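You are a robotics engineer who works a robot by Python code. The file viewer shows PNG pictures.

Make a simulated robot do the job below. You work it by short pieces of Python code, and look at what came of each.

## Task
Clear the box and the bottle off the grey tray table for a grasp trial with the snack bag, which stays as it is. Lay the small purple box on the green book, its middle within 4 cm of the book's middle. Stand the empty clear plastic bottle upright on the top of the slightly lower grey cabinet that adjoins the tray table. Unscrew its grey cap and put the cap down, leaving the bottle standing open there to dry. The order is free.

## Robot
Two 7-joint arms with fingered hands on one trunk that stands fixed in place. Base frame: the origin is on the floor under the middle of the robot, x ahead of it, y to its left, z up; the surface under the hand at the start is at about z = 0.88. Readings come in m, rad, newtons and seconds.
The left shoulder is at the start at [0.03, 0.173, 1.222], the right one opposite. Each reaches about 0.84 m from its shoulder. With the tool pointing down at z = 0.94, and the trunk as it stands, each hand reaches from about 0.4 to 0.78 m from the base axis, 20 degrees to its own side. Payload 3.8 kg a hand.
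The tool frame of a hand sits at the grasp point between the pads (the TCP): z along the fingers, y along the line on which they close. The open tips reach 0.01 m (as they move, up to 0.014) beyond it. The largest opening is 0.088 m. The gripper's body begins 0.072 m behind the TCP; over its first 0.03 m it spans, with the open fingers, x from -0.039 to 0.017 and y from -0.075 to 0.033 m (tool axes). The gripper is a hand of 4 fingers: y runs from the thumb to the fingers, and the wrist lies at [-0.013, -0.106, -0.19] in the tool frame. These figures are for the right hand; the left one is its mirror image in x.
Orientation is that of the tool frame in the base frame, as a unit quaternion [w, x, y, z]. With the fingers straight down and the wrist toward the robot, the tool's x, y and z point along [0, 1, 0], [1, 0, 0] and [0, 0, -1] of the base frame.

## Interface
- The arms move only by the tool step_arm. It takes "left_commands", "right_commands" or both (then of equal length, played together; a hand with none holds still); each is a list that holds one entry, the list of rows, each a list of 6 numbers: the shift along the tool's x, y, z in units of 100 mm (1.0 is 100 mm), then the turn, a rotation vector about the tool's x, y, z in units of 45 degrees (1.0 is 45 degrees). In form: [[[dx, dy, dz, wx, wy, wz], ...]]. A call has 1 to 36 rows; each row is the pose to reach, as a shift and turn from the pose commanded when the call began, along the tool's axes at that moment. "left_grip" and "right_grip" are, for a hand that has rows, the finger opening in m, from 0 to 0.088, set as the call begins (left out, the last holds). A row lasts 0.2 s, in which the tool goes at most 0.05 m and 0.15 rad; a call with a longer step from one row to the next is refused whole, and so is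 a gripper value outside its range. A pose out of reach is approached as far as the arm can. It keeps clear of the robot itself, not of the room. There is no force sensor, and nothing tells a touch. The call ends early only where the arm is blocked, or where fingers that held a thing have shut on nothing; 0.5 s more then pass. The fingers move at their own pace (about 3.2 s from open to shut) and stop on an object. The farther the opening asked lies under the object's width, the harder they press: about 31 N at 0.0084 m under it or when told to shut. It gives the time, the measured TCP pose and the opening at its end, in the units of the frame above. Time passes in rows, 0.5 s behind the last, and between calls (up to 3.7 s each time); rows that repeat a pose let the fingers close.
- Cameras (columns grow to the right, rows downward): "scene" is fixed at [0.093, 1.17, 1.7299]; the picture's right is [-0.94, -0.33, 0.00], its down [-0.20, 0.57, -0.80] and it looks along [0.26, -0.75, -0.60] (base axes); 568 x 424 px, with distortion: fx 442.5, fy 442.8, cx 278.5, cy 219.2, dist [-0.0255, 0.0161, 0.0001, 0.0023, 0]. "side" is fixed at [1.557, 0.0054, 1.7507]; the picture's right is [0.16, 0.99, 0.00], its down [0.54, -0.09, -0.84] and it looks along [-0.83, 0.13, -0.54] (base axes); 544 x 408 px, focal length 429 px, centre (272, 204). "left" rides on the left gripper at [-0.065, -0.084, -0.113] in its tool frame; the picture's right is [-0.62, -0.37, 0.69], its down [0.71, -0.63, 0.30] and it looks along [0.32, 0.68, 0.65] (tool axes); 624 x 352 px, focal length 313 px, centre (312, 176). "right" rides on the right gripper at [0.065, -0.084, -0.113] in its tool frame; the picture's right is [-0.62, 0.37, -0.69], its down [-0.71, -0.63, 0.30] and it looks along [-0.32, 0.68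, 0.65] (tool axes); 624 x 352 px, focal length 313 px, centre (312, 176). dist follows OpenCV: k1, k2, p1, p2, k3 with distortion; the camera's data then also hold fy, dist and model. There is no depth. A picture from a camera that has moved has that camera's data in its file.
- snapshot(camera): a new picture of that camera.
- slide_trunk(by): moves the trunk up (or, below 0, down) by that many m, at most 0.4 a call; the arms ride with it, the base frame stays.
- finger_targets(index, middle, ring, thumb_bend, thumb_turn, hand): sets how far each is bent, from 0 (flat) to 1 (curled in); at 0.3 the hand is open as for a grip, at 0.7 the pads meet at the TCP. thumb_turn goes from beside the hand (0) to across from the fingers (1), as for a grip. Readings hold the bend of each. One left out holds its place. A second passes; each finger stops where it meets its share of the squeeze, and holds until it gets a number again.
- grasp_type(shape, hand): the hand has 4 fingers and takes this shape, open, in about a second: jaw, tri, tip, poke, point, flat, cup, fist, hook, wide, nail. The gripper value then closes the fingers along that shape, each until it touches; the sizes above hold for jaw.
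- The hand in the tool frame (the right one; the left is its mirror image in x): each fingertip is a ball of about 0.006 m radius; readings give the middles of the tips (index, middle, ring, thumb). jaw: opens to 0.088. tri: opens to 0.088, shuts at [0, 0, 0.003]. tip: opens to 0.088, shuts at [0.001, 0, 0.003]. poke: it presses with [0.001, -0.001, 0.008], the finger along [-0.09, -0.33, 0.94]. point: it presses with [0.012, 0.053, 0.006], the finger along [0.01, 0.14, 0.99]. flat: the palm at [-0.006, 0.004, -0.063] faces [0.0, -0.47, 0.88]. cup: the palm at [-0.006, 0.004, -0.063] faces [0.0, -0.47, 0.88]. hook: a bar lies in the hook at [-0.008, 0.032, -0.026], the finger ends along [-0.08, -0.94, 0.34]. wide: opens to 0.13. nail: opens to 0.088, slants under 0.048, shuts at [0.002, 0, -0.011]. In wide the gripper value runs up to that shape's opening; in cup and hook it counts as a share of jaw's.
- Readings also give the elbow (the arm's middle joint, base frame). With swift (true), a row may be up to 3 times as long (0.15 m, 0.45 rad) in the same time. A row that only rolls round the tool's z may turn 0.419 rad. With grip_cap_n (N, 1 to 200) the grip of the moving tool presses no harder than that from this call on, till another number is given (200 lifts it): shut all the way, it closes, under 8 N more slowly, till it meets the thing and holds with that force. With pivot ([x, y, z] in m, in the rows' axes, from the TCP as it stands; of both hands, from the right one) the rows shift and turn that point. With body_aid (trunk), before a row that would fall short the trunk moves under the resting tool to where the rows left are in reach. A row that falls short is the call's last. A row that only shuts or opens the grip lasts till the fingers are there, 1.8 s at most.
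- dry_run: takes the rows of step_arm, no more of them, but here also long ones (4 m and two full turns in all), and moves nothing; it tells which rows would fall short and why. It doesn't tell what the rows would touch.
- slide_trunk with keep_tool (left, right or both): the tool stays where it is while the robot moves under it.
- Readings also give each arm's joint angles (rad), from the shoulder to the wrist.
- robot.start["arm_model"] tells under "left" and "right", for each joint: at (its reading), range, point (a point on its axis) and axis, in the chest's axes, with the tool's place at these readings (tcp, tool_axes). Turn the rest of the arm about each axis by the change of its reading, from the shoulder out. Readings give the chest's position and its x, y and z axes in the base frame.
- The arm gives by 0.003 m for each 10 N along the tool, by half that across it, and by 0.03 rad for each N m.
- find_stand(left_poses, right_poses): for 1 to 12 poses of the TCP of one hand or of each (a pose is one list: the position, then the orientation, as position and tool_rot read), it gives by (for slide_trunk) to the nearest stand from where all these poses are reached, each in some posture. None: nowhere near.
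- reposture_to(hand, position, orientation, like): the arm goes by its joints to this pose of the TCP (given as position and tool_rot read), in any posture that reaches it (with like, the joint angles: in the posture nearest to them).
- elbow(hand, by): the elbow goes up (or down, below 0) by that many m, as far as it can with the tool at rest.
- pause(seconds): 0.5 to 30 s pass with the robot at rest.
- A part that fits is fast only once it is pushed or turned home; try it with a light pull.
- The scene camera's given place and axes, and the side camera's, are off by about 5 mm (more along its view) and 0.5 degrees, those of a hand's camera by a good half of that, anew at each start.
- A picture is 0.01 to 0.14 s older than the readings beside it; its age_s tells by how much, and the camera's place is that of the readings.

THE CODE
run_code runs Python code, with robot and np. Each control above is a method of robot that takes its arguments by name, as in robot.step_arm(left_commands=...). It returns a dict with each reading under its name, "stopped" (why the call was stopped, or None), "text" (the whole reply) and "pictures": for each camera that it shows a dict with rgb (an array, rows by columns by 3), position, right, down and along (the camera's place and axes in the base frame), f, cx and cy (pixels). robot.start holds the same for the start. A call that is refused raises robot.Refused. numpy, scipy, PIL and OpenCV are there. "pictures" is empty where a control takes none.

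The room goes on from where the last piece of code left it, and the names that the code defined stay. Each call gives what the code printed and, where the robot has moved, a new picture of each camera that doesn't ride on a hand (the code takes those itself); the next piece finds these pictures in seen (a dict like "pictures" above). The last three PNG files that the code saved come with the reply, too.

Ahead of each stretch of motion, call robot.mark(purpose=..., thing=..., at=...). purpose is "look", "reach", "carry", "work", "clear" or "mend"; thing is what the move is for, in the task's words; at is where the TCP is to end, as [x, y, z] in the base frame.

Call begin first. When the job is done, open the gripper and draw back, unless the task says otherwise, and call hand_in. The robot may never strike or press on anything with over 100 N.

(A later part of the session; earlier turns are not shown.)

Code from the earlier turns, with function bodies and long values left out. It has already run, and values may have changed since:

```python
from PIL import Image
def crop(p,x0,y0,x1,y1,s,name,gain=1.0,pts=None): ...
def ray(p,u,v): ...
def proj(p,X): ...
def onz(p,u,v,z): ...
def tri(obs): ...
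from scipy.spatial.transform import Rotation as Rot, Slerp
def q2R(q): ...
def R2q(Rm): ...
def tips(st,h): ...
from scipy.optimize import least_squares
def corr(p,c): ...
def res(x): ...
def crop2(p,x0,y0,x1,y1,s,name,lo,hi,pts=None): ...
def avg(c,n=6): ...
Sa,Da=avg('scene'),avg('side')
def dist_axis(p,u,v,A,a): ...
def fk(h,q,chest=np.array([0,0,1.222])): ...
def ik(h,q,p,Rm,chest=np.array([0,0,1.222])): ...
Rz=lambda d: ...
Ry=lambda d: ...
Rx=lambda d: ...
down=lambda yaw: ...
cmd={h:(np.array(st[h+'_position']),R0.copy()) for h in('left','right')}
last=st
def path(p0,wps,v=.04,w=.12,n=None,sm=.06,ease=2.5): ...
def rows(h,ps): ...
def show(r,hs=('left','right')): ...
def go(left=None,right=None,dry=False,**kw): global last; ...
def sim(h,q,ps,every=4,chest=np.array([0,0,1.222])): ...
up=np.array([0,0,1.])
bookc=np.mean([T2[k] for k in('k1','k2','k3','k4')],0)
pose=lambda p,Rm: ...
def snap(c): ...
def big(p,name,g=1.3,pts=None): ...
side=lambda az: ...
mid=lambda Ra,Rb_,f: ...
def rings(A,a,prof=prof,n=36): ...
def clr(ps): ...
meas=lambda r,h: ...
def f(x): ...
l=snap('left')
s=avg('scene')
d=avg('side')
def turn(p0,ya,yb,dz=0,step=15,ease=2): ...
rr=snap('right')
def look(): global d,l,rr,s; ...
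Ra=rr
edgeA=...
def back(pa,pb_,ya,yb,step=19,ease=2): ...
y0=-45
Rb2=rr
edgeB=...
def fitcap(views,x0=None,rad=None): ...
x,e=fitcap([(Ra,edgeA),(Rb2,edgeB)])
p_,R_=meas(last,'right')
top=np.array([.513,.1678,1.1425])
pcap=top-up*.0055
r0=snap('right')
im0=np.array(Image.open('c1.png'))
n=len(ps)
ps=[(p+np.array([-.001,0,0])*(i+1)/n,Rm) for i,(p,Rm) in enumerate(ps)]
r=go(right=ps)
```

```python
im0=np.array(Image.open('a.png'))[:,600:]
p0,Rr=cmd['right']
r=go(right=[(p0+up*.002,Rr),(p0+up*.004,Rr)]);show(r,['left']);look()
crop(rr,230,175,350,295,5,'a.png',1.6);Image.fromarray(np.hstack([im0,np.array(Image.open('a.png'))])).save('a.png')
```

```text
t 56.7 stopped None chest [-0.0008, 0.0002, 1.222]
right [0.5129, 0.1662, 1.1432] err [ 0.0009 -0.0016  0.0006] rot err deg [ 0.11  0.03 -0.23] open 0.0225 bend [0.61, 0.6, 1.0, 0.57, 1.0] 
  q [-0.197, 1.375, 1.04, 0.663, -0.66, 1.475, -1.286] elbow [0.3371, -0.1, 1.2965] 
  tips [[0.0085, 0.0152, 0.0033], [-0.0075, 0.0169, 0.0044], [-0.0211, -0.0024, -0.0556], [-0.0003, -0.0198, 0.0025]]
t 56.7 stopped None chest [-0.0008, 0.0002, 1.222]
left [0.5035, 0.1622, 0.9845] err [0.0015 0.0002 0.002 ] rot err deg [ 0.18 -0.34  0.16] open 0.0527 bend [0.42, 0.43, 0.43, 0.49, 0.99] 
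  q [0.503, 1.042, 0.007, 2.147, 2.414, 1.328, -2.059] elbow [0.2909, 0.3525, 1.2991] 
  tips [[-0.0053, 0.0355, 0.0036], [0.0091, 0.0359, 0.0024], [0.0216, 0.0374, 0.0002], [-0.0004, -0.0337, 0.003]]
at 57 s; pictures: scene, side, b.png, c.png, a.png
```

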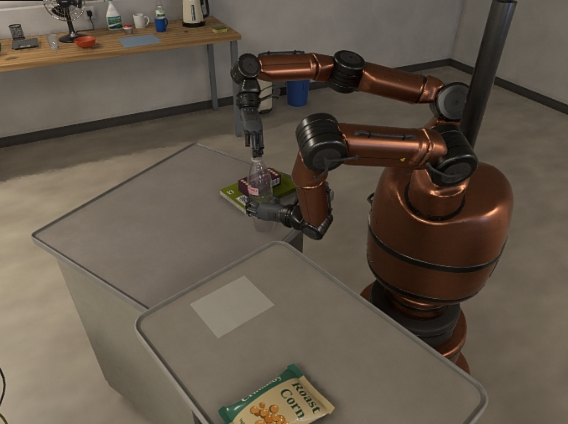

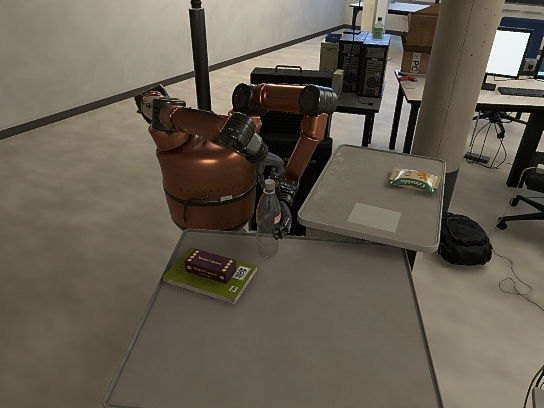

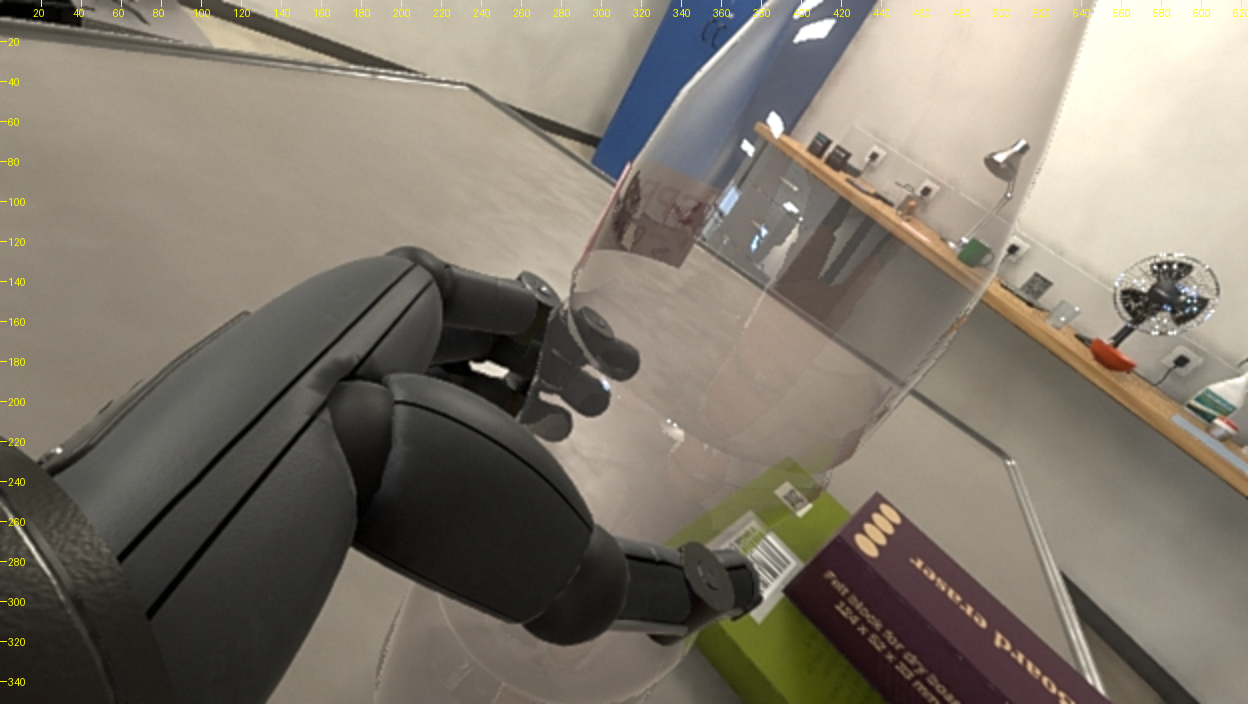

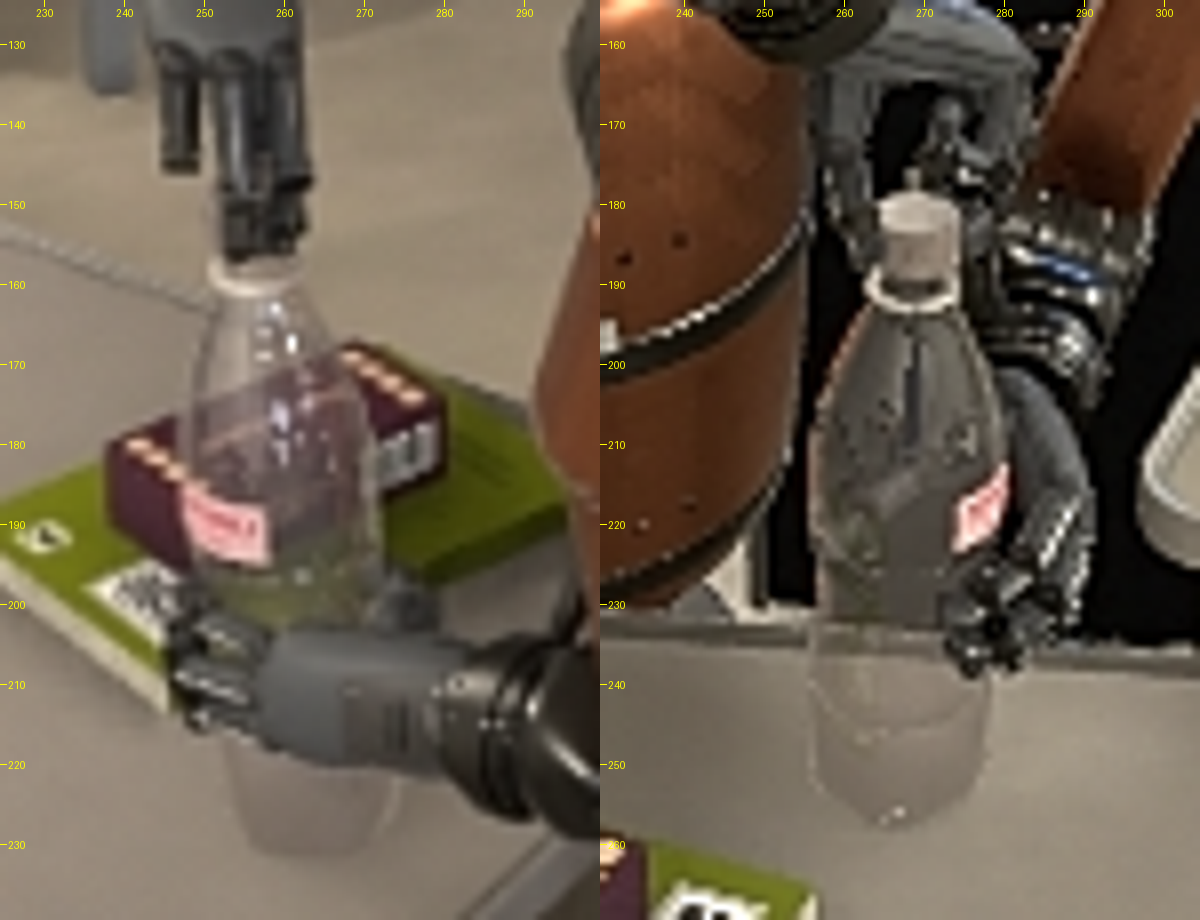

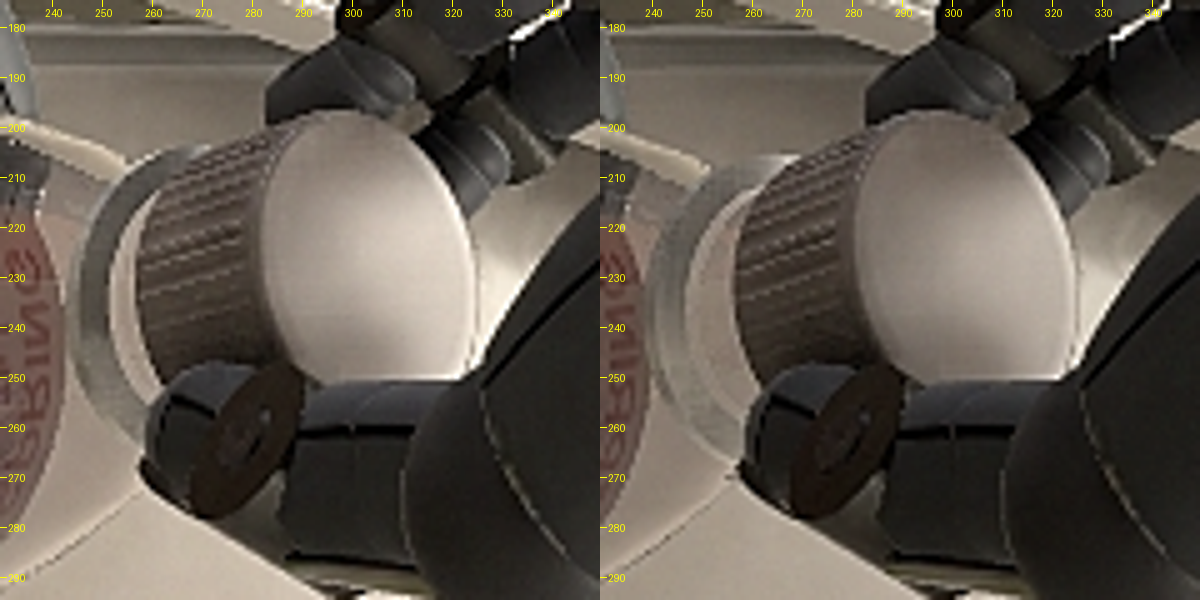

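```python
p0,Rr=cmd['right']
pd=np.array([.446,.03,.893]);Rd=down(55)
ps=path(cmd['right'],[(p0+up*.035,Rr),(np.array([.465,.07,1.16]),down(85)),(pd+up*.16,down(62)),(pd+up*.04,Rd),(pd,Rd)],v=.028,w=.12,ease=4)
print(len(ps),[p.round(3) for p,_ in ps])
rdry=go(right=ps,dry=True)
assert 'every row is in reach' in rdry['text']
robot.mark(purpose='carry',thing='grey cap',at=pd.tolist())
im0=np.array(Image.open('a.png'))[:,600:]
r=go(right=ps);show(r,['left']);look()
big(rr,'b.png',1.3)
crop(rr,230,175,350,295,5,'a.png',1.6);Image.fromarray(np.hstack([im0,np.array(Image.open('a.png'))])).save('a.png')
```

```text
20 [array([0.512, 0.168, 1.146]), array([0.512, 0.167, 1.156]), array([0.51 , 0.165, 1.169]), array([0.505, 0.152, 1.174]), array([0.495, 0.133, 1.171]), array([0.485, 0.112, 1.168]), array([0.476, 0.092, 1.164]), array([0.467, 0.074, 1.156]), array([0.461, 0.061, 1.136]), array([0.456, 0.052, 1.111]), array([0.452, 0.042, 1.085]), array([0.448, 0.034, 1.059]), array([0.446, 0.03 , 1.032]), array([0.446, 0.03 , 1.004]), array([0.446, 0.03 , 0.976]), array([0.446, 0.03 , 0.949]), array([0.446, 0.03 , 0.924]), array([0.446, 0.03 , 0.907]), array([0.446, 0.03 , 0.896]), array([0.446, 0.03 , 0.893])]
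every row is in reach
right fingertips at the last pose, as now bent (base frame): [[0.448, 0.047, 0.891], [0.463, 0.039, 0.89], [0.462, 0.015, 0.949], [0.435, 0.013, 0.892]]
t 61.2 stopped None chest [-0.0006, 0.0005, 1.2226]
right [0.4473, 0.0298, 0.8936] err [ 0.0013 -0.0002  0.0006] rot err deg [0.21 0.29 0.31] open 0.0231 bend [0.61, 0.6, 1.0, 0.57, 1.0] 
  q [-0.33, 1.087, -0.209, 1.948, -0.801, -0.396, 0.059] elbow [0.3187, -0.1278, 1.365] 
  tips [[0.0072, 0.0156, 0.0028], [-0.008, 0.017, 0.003], [-0.0211, -0.0024, -0.0556], [0.0001, -0.0201, 0.0023]]
t 61.2 stopped None chest [-0.0006, 0.0005, 1.2226]
left [0.5024, 0.1624, 0.9839] err [0.0004 0.0004 0.0014] rot err deg [ 0.18 -0.34  0.16] open 0.0527 bend [0.42, 0.43, 0.42, 0.49, 0.99] 
  q [0.503, 1.042, 0.007, 2.147, 2.412, 1.328, -2.059] elbow [0.2909, 0.3525, 1.2991] 
  tips [[-0.0053, 0.0355, 0.0036], [0.0091, 0.0359, 0.0024], [0.0233, 0.0372, 0.0014], [0.0, -0.0326, 0.0028]]
at 61 s; pictures: scene, side, c.png, b.png, a.png
```

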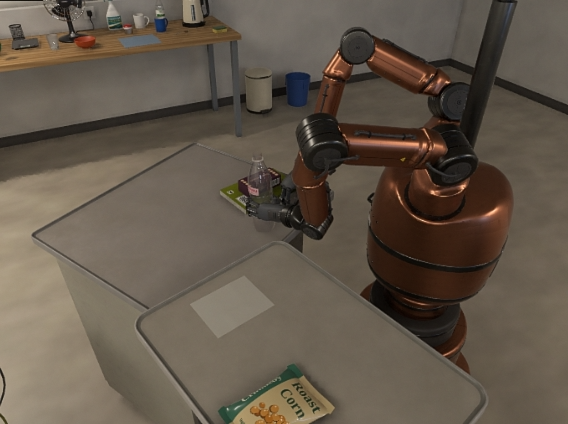

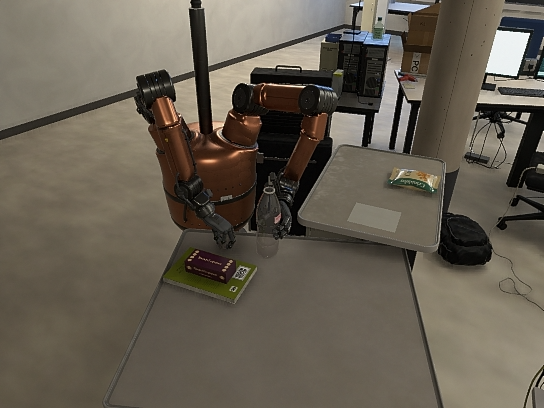

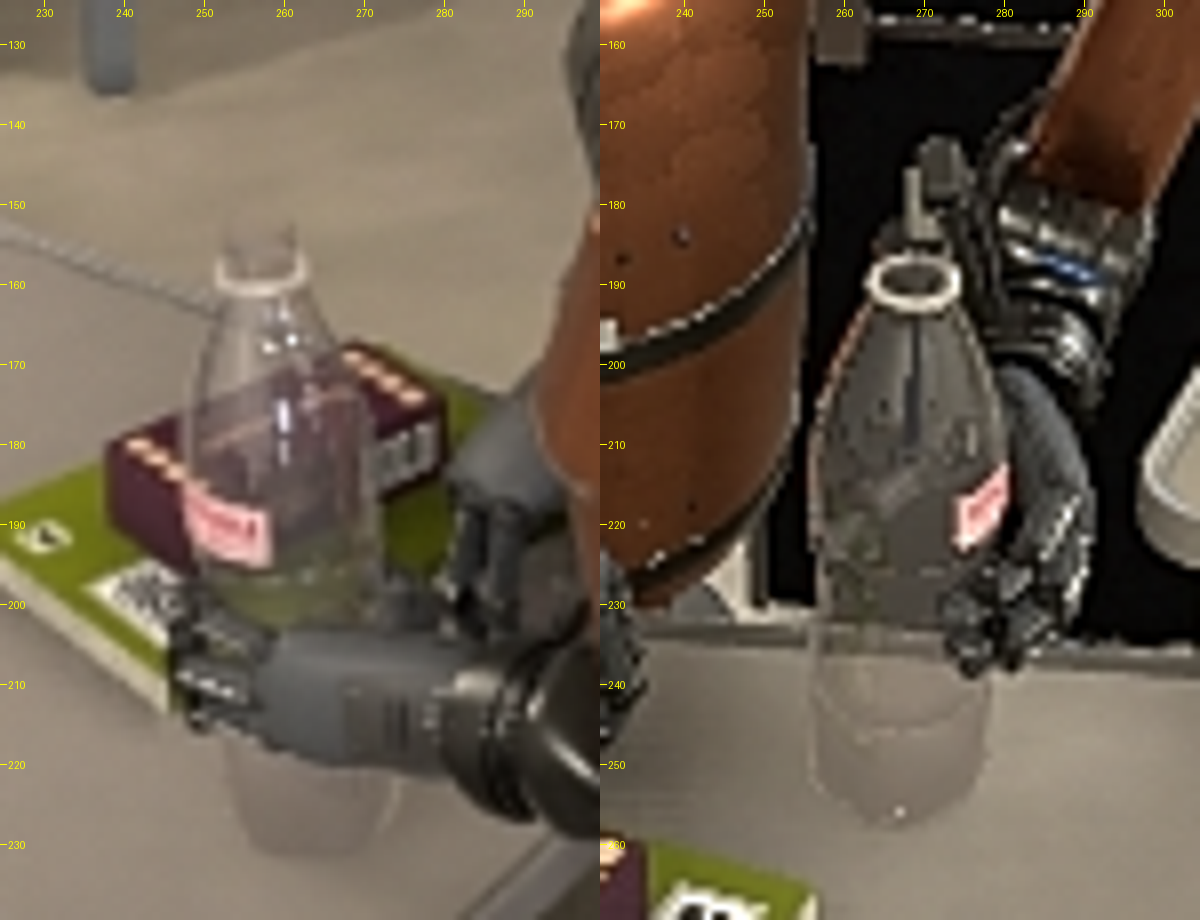

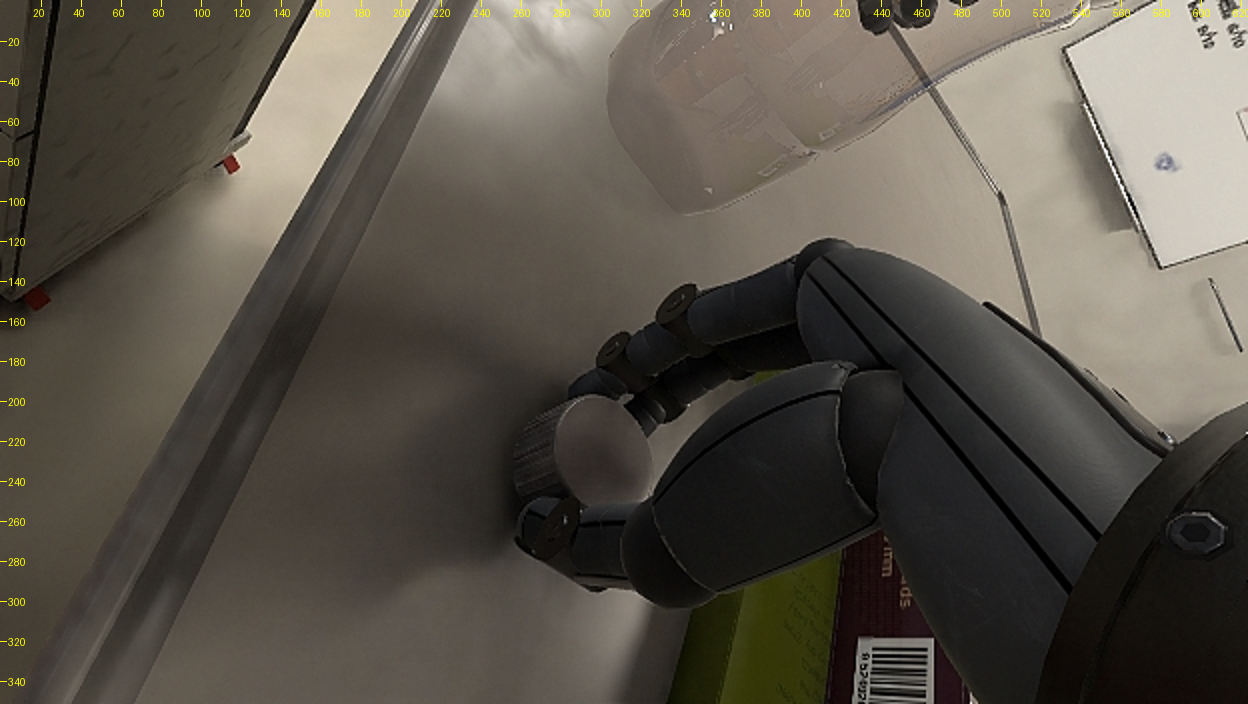

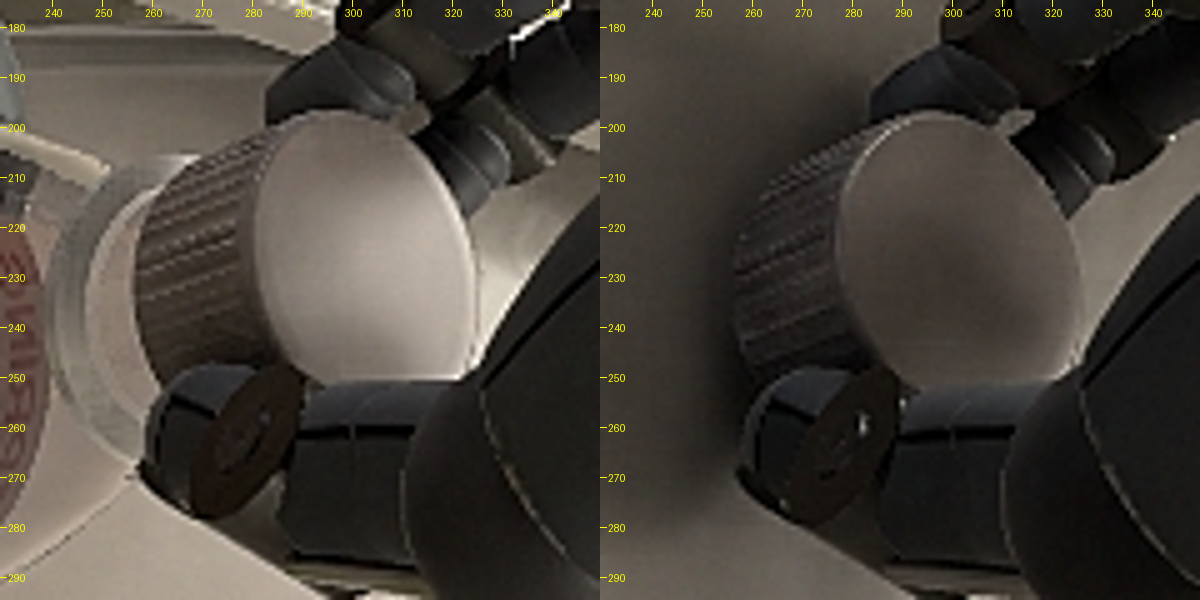

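```python
ring,e=tri([(s,257.2,158.3),(d,268.8,189.7)]);print(ring,e)
def f(x):
    aa=np.array([x[0],x[1],1]);aa/=np.linalg.norm(aa);AA=ring-aa*.238
    return [dist_axis(s,263.6,222,AA,aa)[1],dist_axis(d,266.9,246,AA,aa)[1],dist_axis(d,267.9,216,AA,aa)[1]]
so=least_squares(f,[0,0]);aa=np.array([*so.x,1]);aa/=np.linalg.norm(aa);AA=ring-aa*.238;print(np.degrees(so.x),so.fun,AA)
big(rr,'a.png',1.3,proj(rr,rings(AA,aa)));big(l,'b.png',1.3,proj(l,rings(AA,aa)))
p0,Rl=cmd['left'];print(p0,Rl)
print('wrist',p0+Rl@np.array([.013,-.106,-.19]))
```

```text
[0.5098 0.168  1.1203] [array([-0.1,  0.1]), array([-0.1, -0.1])]
[3.3964 0.7542] [ 0.     -0.      0.0001] [0.4957 0.1648 0.8828]
[0.502  0.162  0.9825] [[-0.1397  0.8257  0.5465]
 [ 0.1526  0.5633 -0.8121]
 [-0.9784 -0.0301 -0.2047]]
wrist [0.3088 0.2586 1.0119]
at 61 s; pictures: a.png, b.png
```

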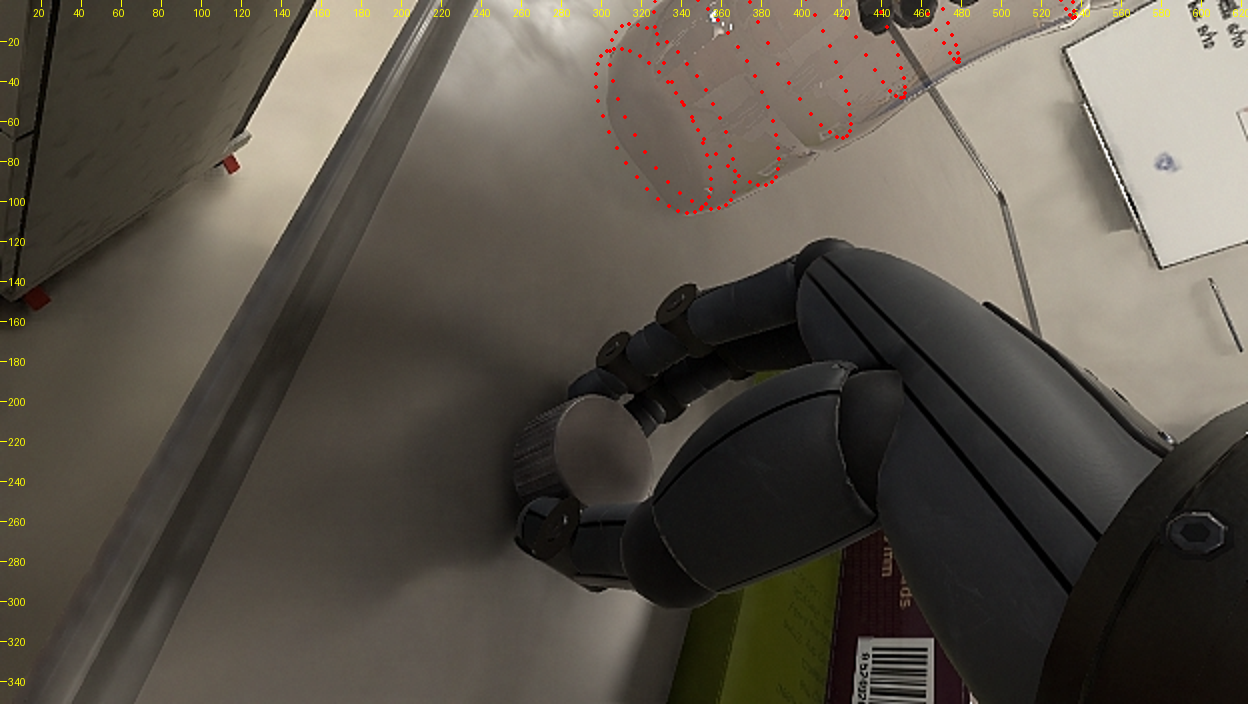

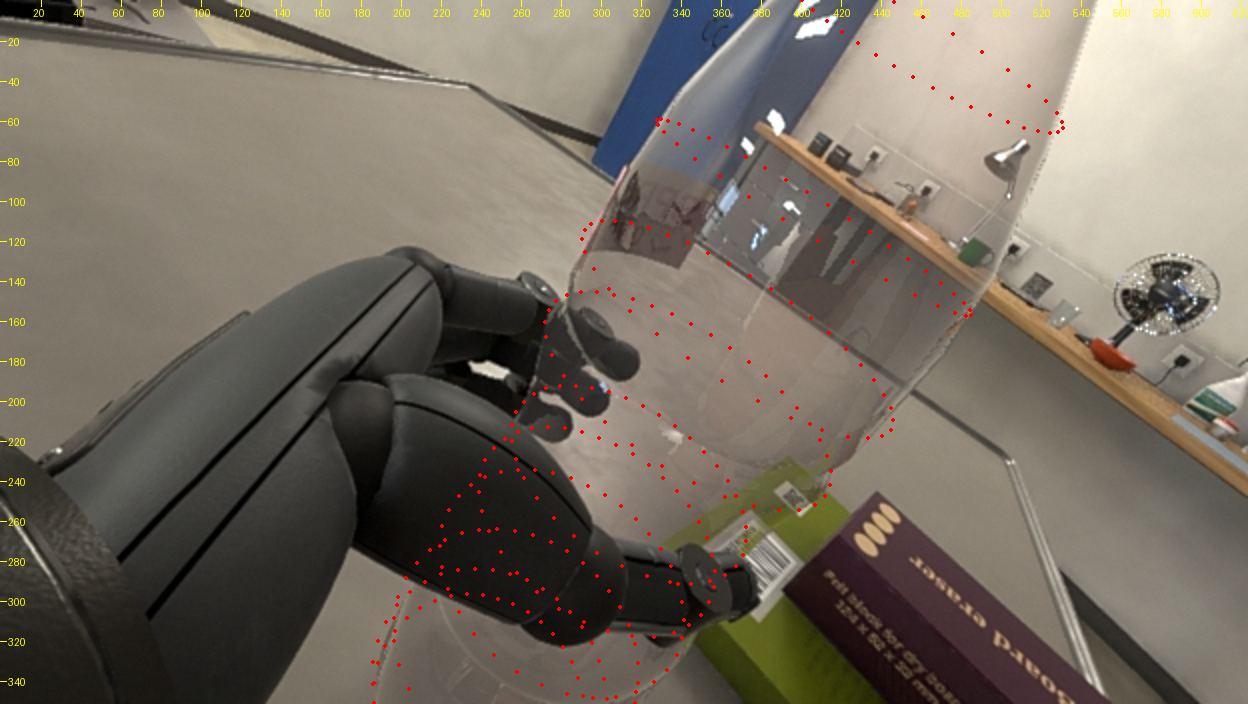

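```python
pe=np.array([.44,-.10,1.12])
robot.mark(purpose='clear',thing='grey cap',at=pe.tolist())
r=go(right=[(pd+up*.0005,Rd)],right_grip=.055)
assert r['right_opening']>.045
r=go(right=path(cmd['right'],[(pd+up*.09,Rd),(pe,down(35))],v=.035,ease=3))
Rc=Rot.from_rotvec(np.cross(aa,up)*.95).as_matrix()
piv=AA+.028*np.array([.976,.217,0])
p0,Rl=cmd['left'];pn=piv+Rc@(p0-piv)+up*.001
robot.mark(purpose='carry',thing='empty clear plastic bottle',at=pn.tolist())
r=go(left=path(cmd['left'],[(pn,Rc@Rl)],n=4));look();big(rr,'a.png',1.3)
```

```text
t 62.3 stopped None chest [-0.0005, 0.0005, 1.2226]
right [0.4472, 0.0299, 0.8935] err [ 0.0012 -0.0001  0.    ] rot err deg [0.21 0.29 0.31] open 0.0543 bend [0.45, 0.45, 0.96, 0.46, 1.0] 
  q [-0.33, 1.087, -0.209, 1.948, -0.801, -0.398, 0.059] elbow [0.3187, -0.1278, 1.365] 
  tips [[0.0071, 0.0331, 0.0034], [-0.0069, 0.0332, 0.0029], [-0.0202, -0.0057, -0.0481], [-0.0003, -0.0334, 0.0024]]
t 65.0 stopped None chest [-0.0006, 0.0004, 1.2226]
right [0.441, -0.1007, 1.1212] err [ 0.001  -0.0007  0.0012] rot err deg [-0.25  0.26  0.08] open 0.0541 bend [0.45, 0.45, 0.95, 0.46, 1.0] 
  q [0.29, 0.316, 0.442, 2.208, -0.81, 0.185, 0.159] elbow [0.1562, -0.2971, 1.4923] 
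  tips [[0.0076, 0.0326, 0.0034], [-0.0069, 0.0332, 0.0029], [-0.0208, -0.006, -0.046], [-0.0004, -0.0343, 0.0018]]
t 66.1 stopped None chest [-0.0005, 0.0004, 1.2226]
left [0.4962, 0.161, 0.9838] err [-0.0002  0.0002  0.0018] rot err deg [-0.05 -0.49 -0.14] open 0.0524 bend [0.42, 0.43, 0.42, 0.49, 1.0] 
  q [0.515, 1.075, 0.0, 2.142, 2.381, 1.4, -2.098] elbow [0.2934, 0.3545, 1.2849] 
  tips [[-0.0053, 0.0355, 0.0036], [0.0091, 0.0359, 0.0024], [0.0233, 0.0374, 0.0004], [0.0, -0.0326, 0.0028]]
at 66 s; pictures: scene, side, b.png, c.png, a.png
```

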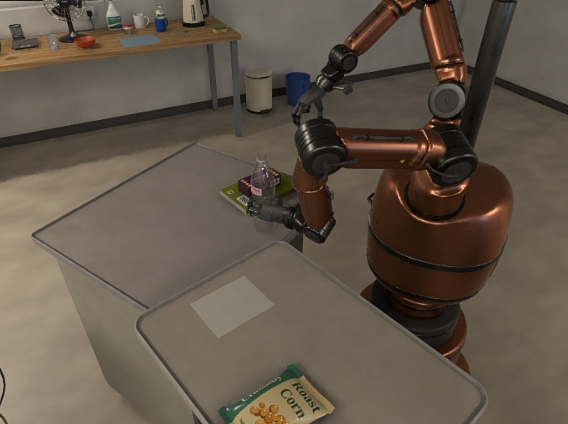

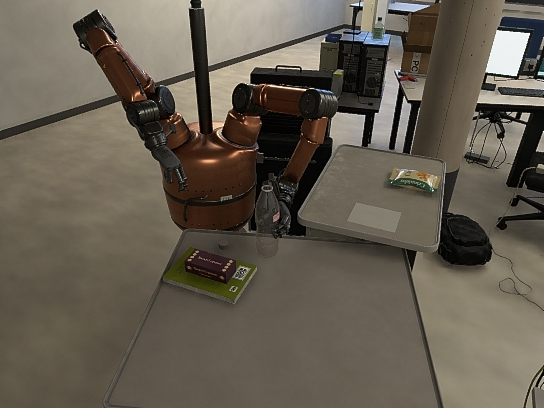

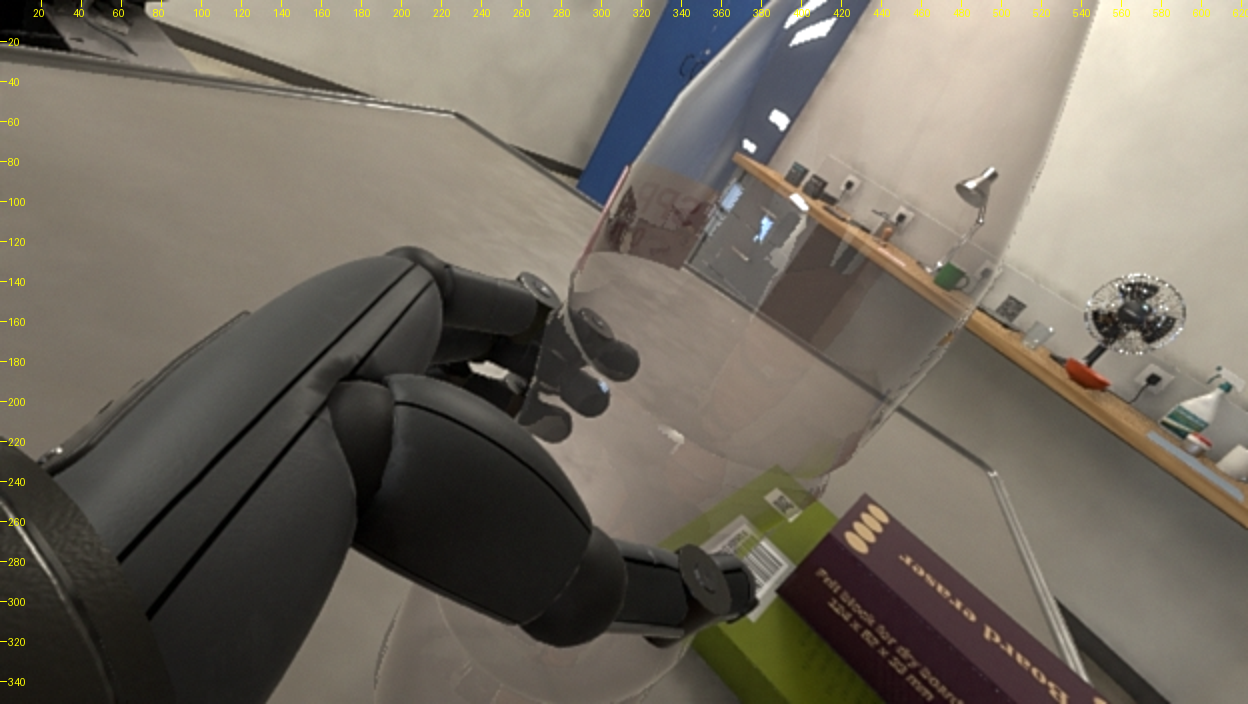

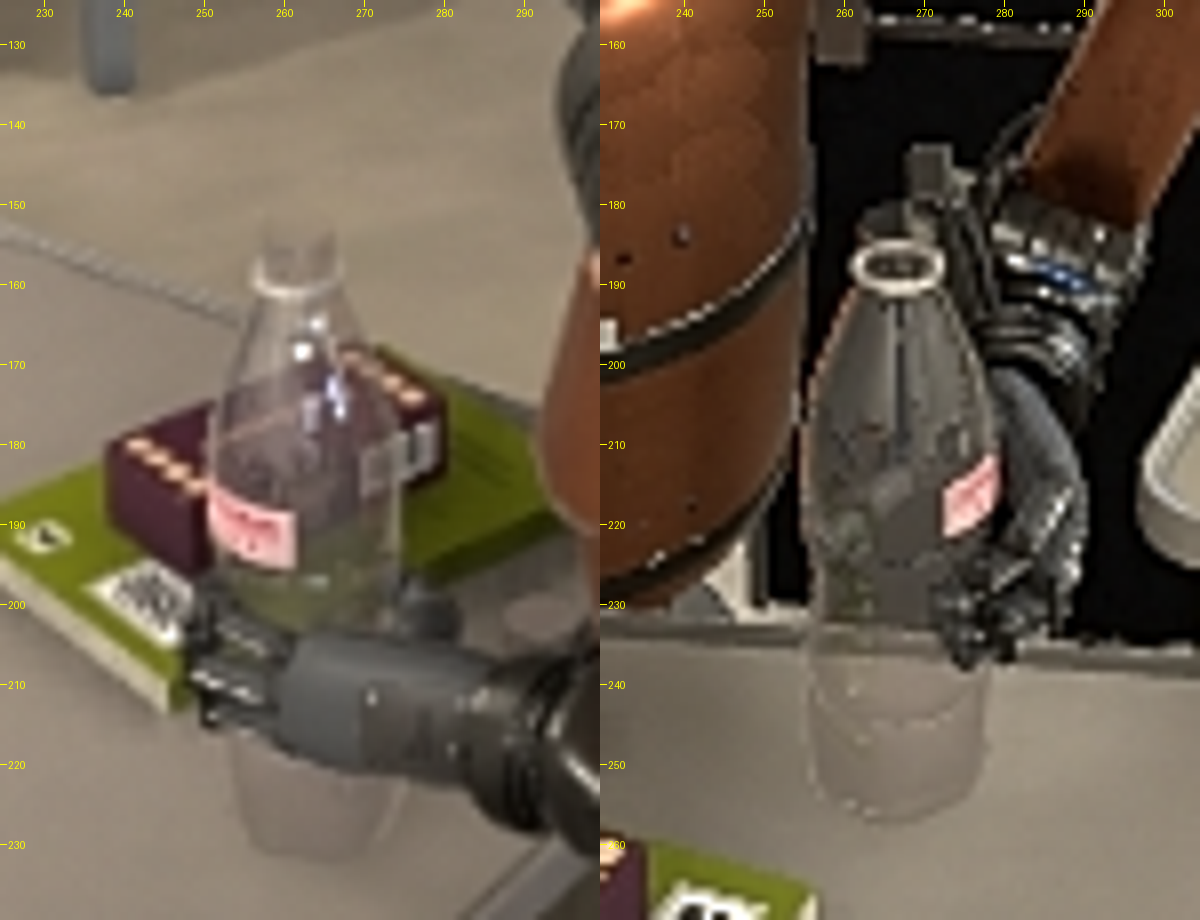

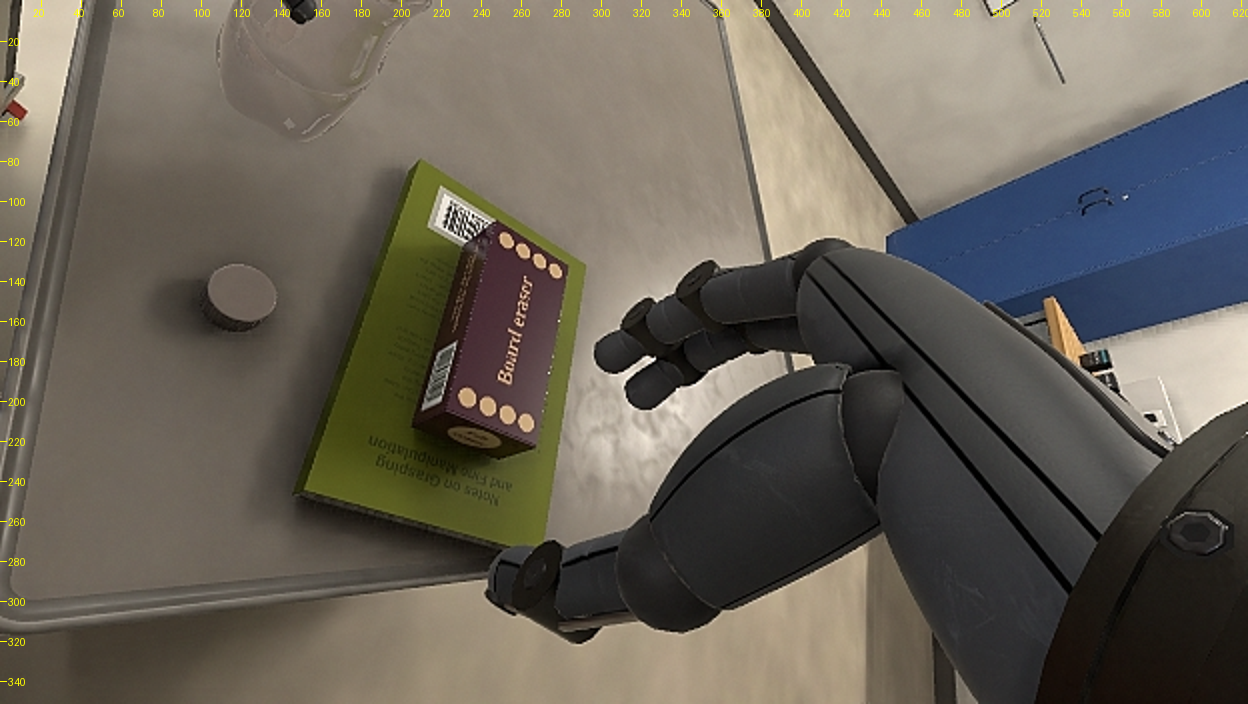

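```python
print(tri([(s,261.7,158.7),(d,266.7,187.7)]))
pe=np.array([.45,.29,1.12])
robot.mark(purpose='clear',thing='empty clear plastic bottle',at=pe.tolist())
r=go(left=[cmd['left']],left_grip=.088);look();big(rr,'a.png',1.3)
print(tips(r,'left'))
```

```text
(array([0.4976, 0.164 , 1.1197]), [array([ 0.1, -0. ]), array([0., 0.])])
t 67.4 stopped None chest [-0.0001, 0.0005, 1.2226]
left [0.4971, 0.1606, 0.9808] err [ 0.0007 -0.0002 -0.0012] rot err deg [-0.05 -0.11 -0.32] open 0.0867 bend [0.3, 0.3, 0.3, 0.3, 0.97] 
  q [0.515, 1.079, 0.0, 2.142, 2.379, 1.395, -2.094] elbow [0.2919, 0.3552, 1.285] 
  tips [[-0.0049, 0.0502, 0.0023], [0.0087, 0.0502, 0.0042], [0.0237, 0.0501, -0.0006], [0.0002, -0.0507, 0.0009]]
[[0.5404 0.186  0.9864]
 [0.5403 0.1867 0.9727]
 [0.5364 0.193  0.9588]
 [0.4555 0.1316 0.9792]]
at 67 s; pictures: scene, side, b.png, c.png, a.png
```

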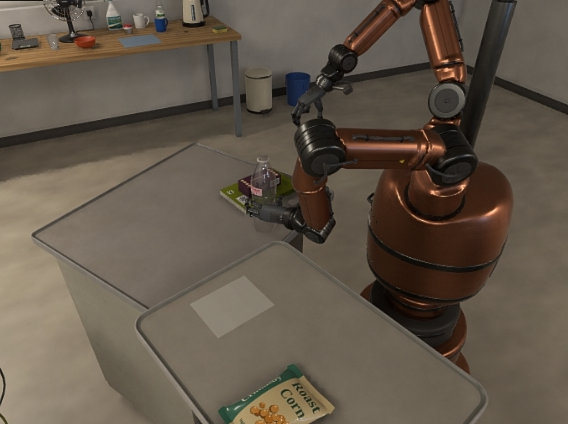

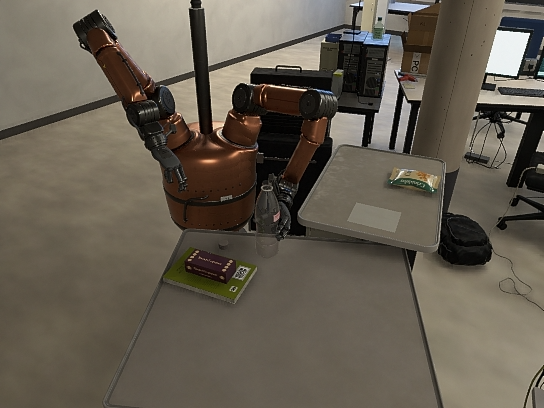

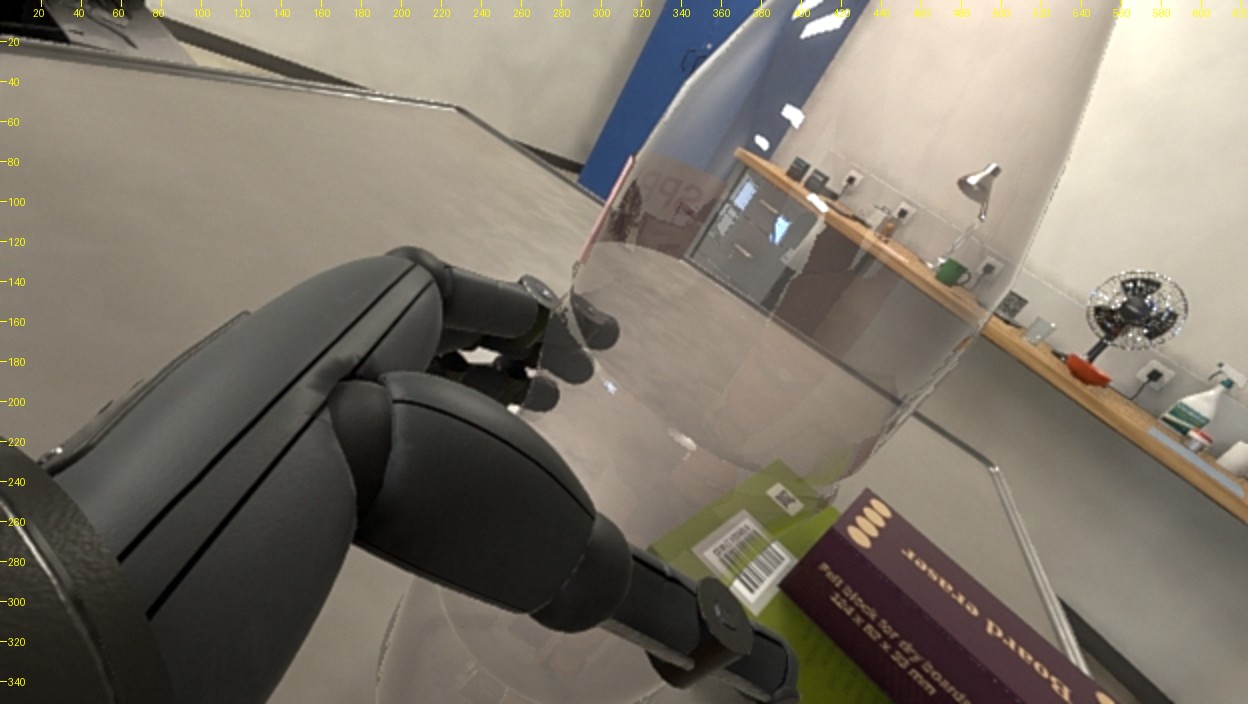

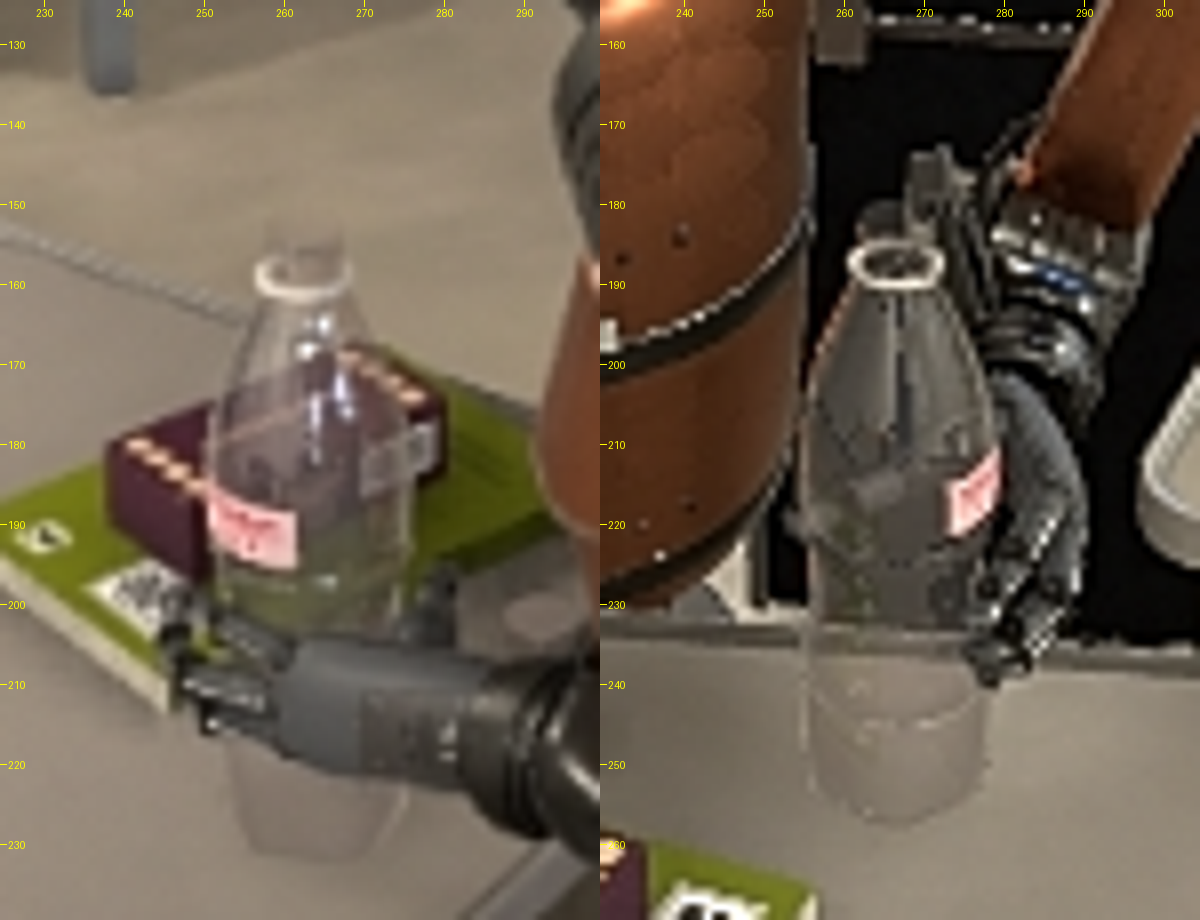

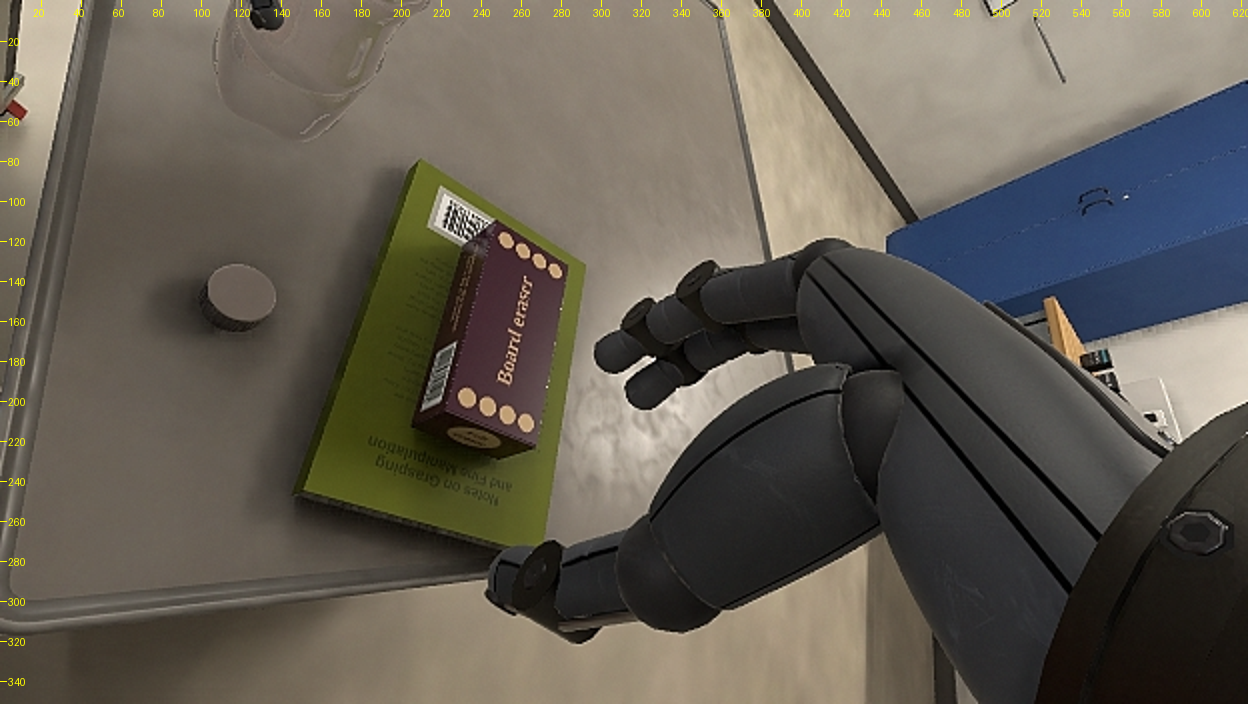

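```python
p0,Rl=cmd['left'];b=-Rl[:,2].copy();b[2]=0;b/=np.linalg.norm(b)
ps=path(cmd['left'],[(p0+b*.06+up*.05,Rl),(pe,Rl)],v=.022,ease=3)
tl_=np.array(last['left_fingertips'])
print([np.linalg.norm((p+tl_@Rm.T)[:,:2]-[.4957,.164],axis=1).min().round(4) for p,Rm in ps])
rdry=go(left=ps,dry=True);assert 'every row is in reach' in rdry['text']
r=go(left=ps)
s=avg('scene',4);d=avg('side',4);rr=snap('right');l=snap('left')
crop(d,140,130,460,320,4,'a.png',1.4);crop(s,170,130,440,424,3,'b.png',1.4);big(l,'c.png',1.3)
bx=np.mean([onz(rr,u,v,.940) for u,v in[(252.5,119.5),(277,134.5),(233,198),(262.5,210.5)]],0);print('box',bx,'book',bookc,np.linalg.norm((bx-bookc)[:2]))
print('bag diff',np.abs(s['rgb'][360:424,215:340]-Sa['rgb'][360:424,215:340]).mean())
```

```text
[np.float64(0.049), np.float64(0.0491), np.float64(0.0523), np.float64(0.0605), np.float64(0.0721), np.float64(0.0827), np.float64(0.0912), np.float64(0.1012), np.float64(0.1122), np.float64(0.122), np.float64(0.1281), np.float64(0.1302)]
every row is in reach
left fingertips at the last pose, as now bent (base frame): [[0.493, 0.315, 1.126], [0.493, 0.316, 1.112], [0.489, 0.322, 1.099], [0.409, 0.26, 1.119]]
t 70.1 stopped None chest [-0.0002, 0.0006, 1.2226]
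left [0.4507, 0.2908, 1.119] err [ 0.0007  0.0008 -0.001 ] rot err deg [-0.21  0.05 -0.05] open 0.0867 bend [0.3, 0.3, 0.3, 0.3, 0.97] 
  q [0.651, 0.513, -0.161, 2.288, 2.009, 1.246, -1.684] elbow [0.1767, 0.3762, 1.4269] 
  tips [[-0.0049, 0.0502, 0.0023], [0.0087, 0.0502, 0.0042], [0.0237, 0.0501, -0.0006], [0.0, -0.0497, 0.0015]]
box [ 0.5783 -0.0173  0.94  ] book [ 0.5799 -0.0164  0.8988] 0.0018489487850672974
bag diff 0.7537743055555555
at 70 s; pictures: scene, side, a.png, b.png, c.png
```

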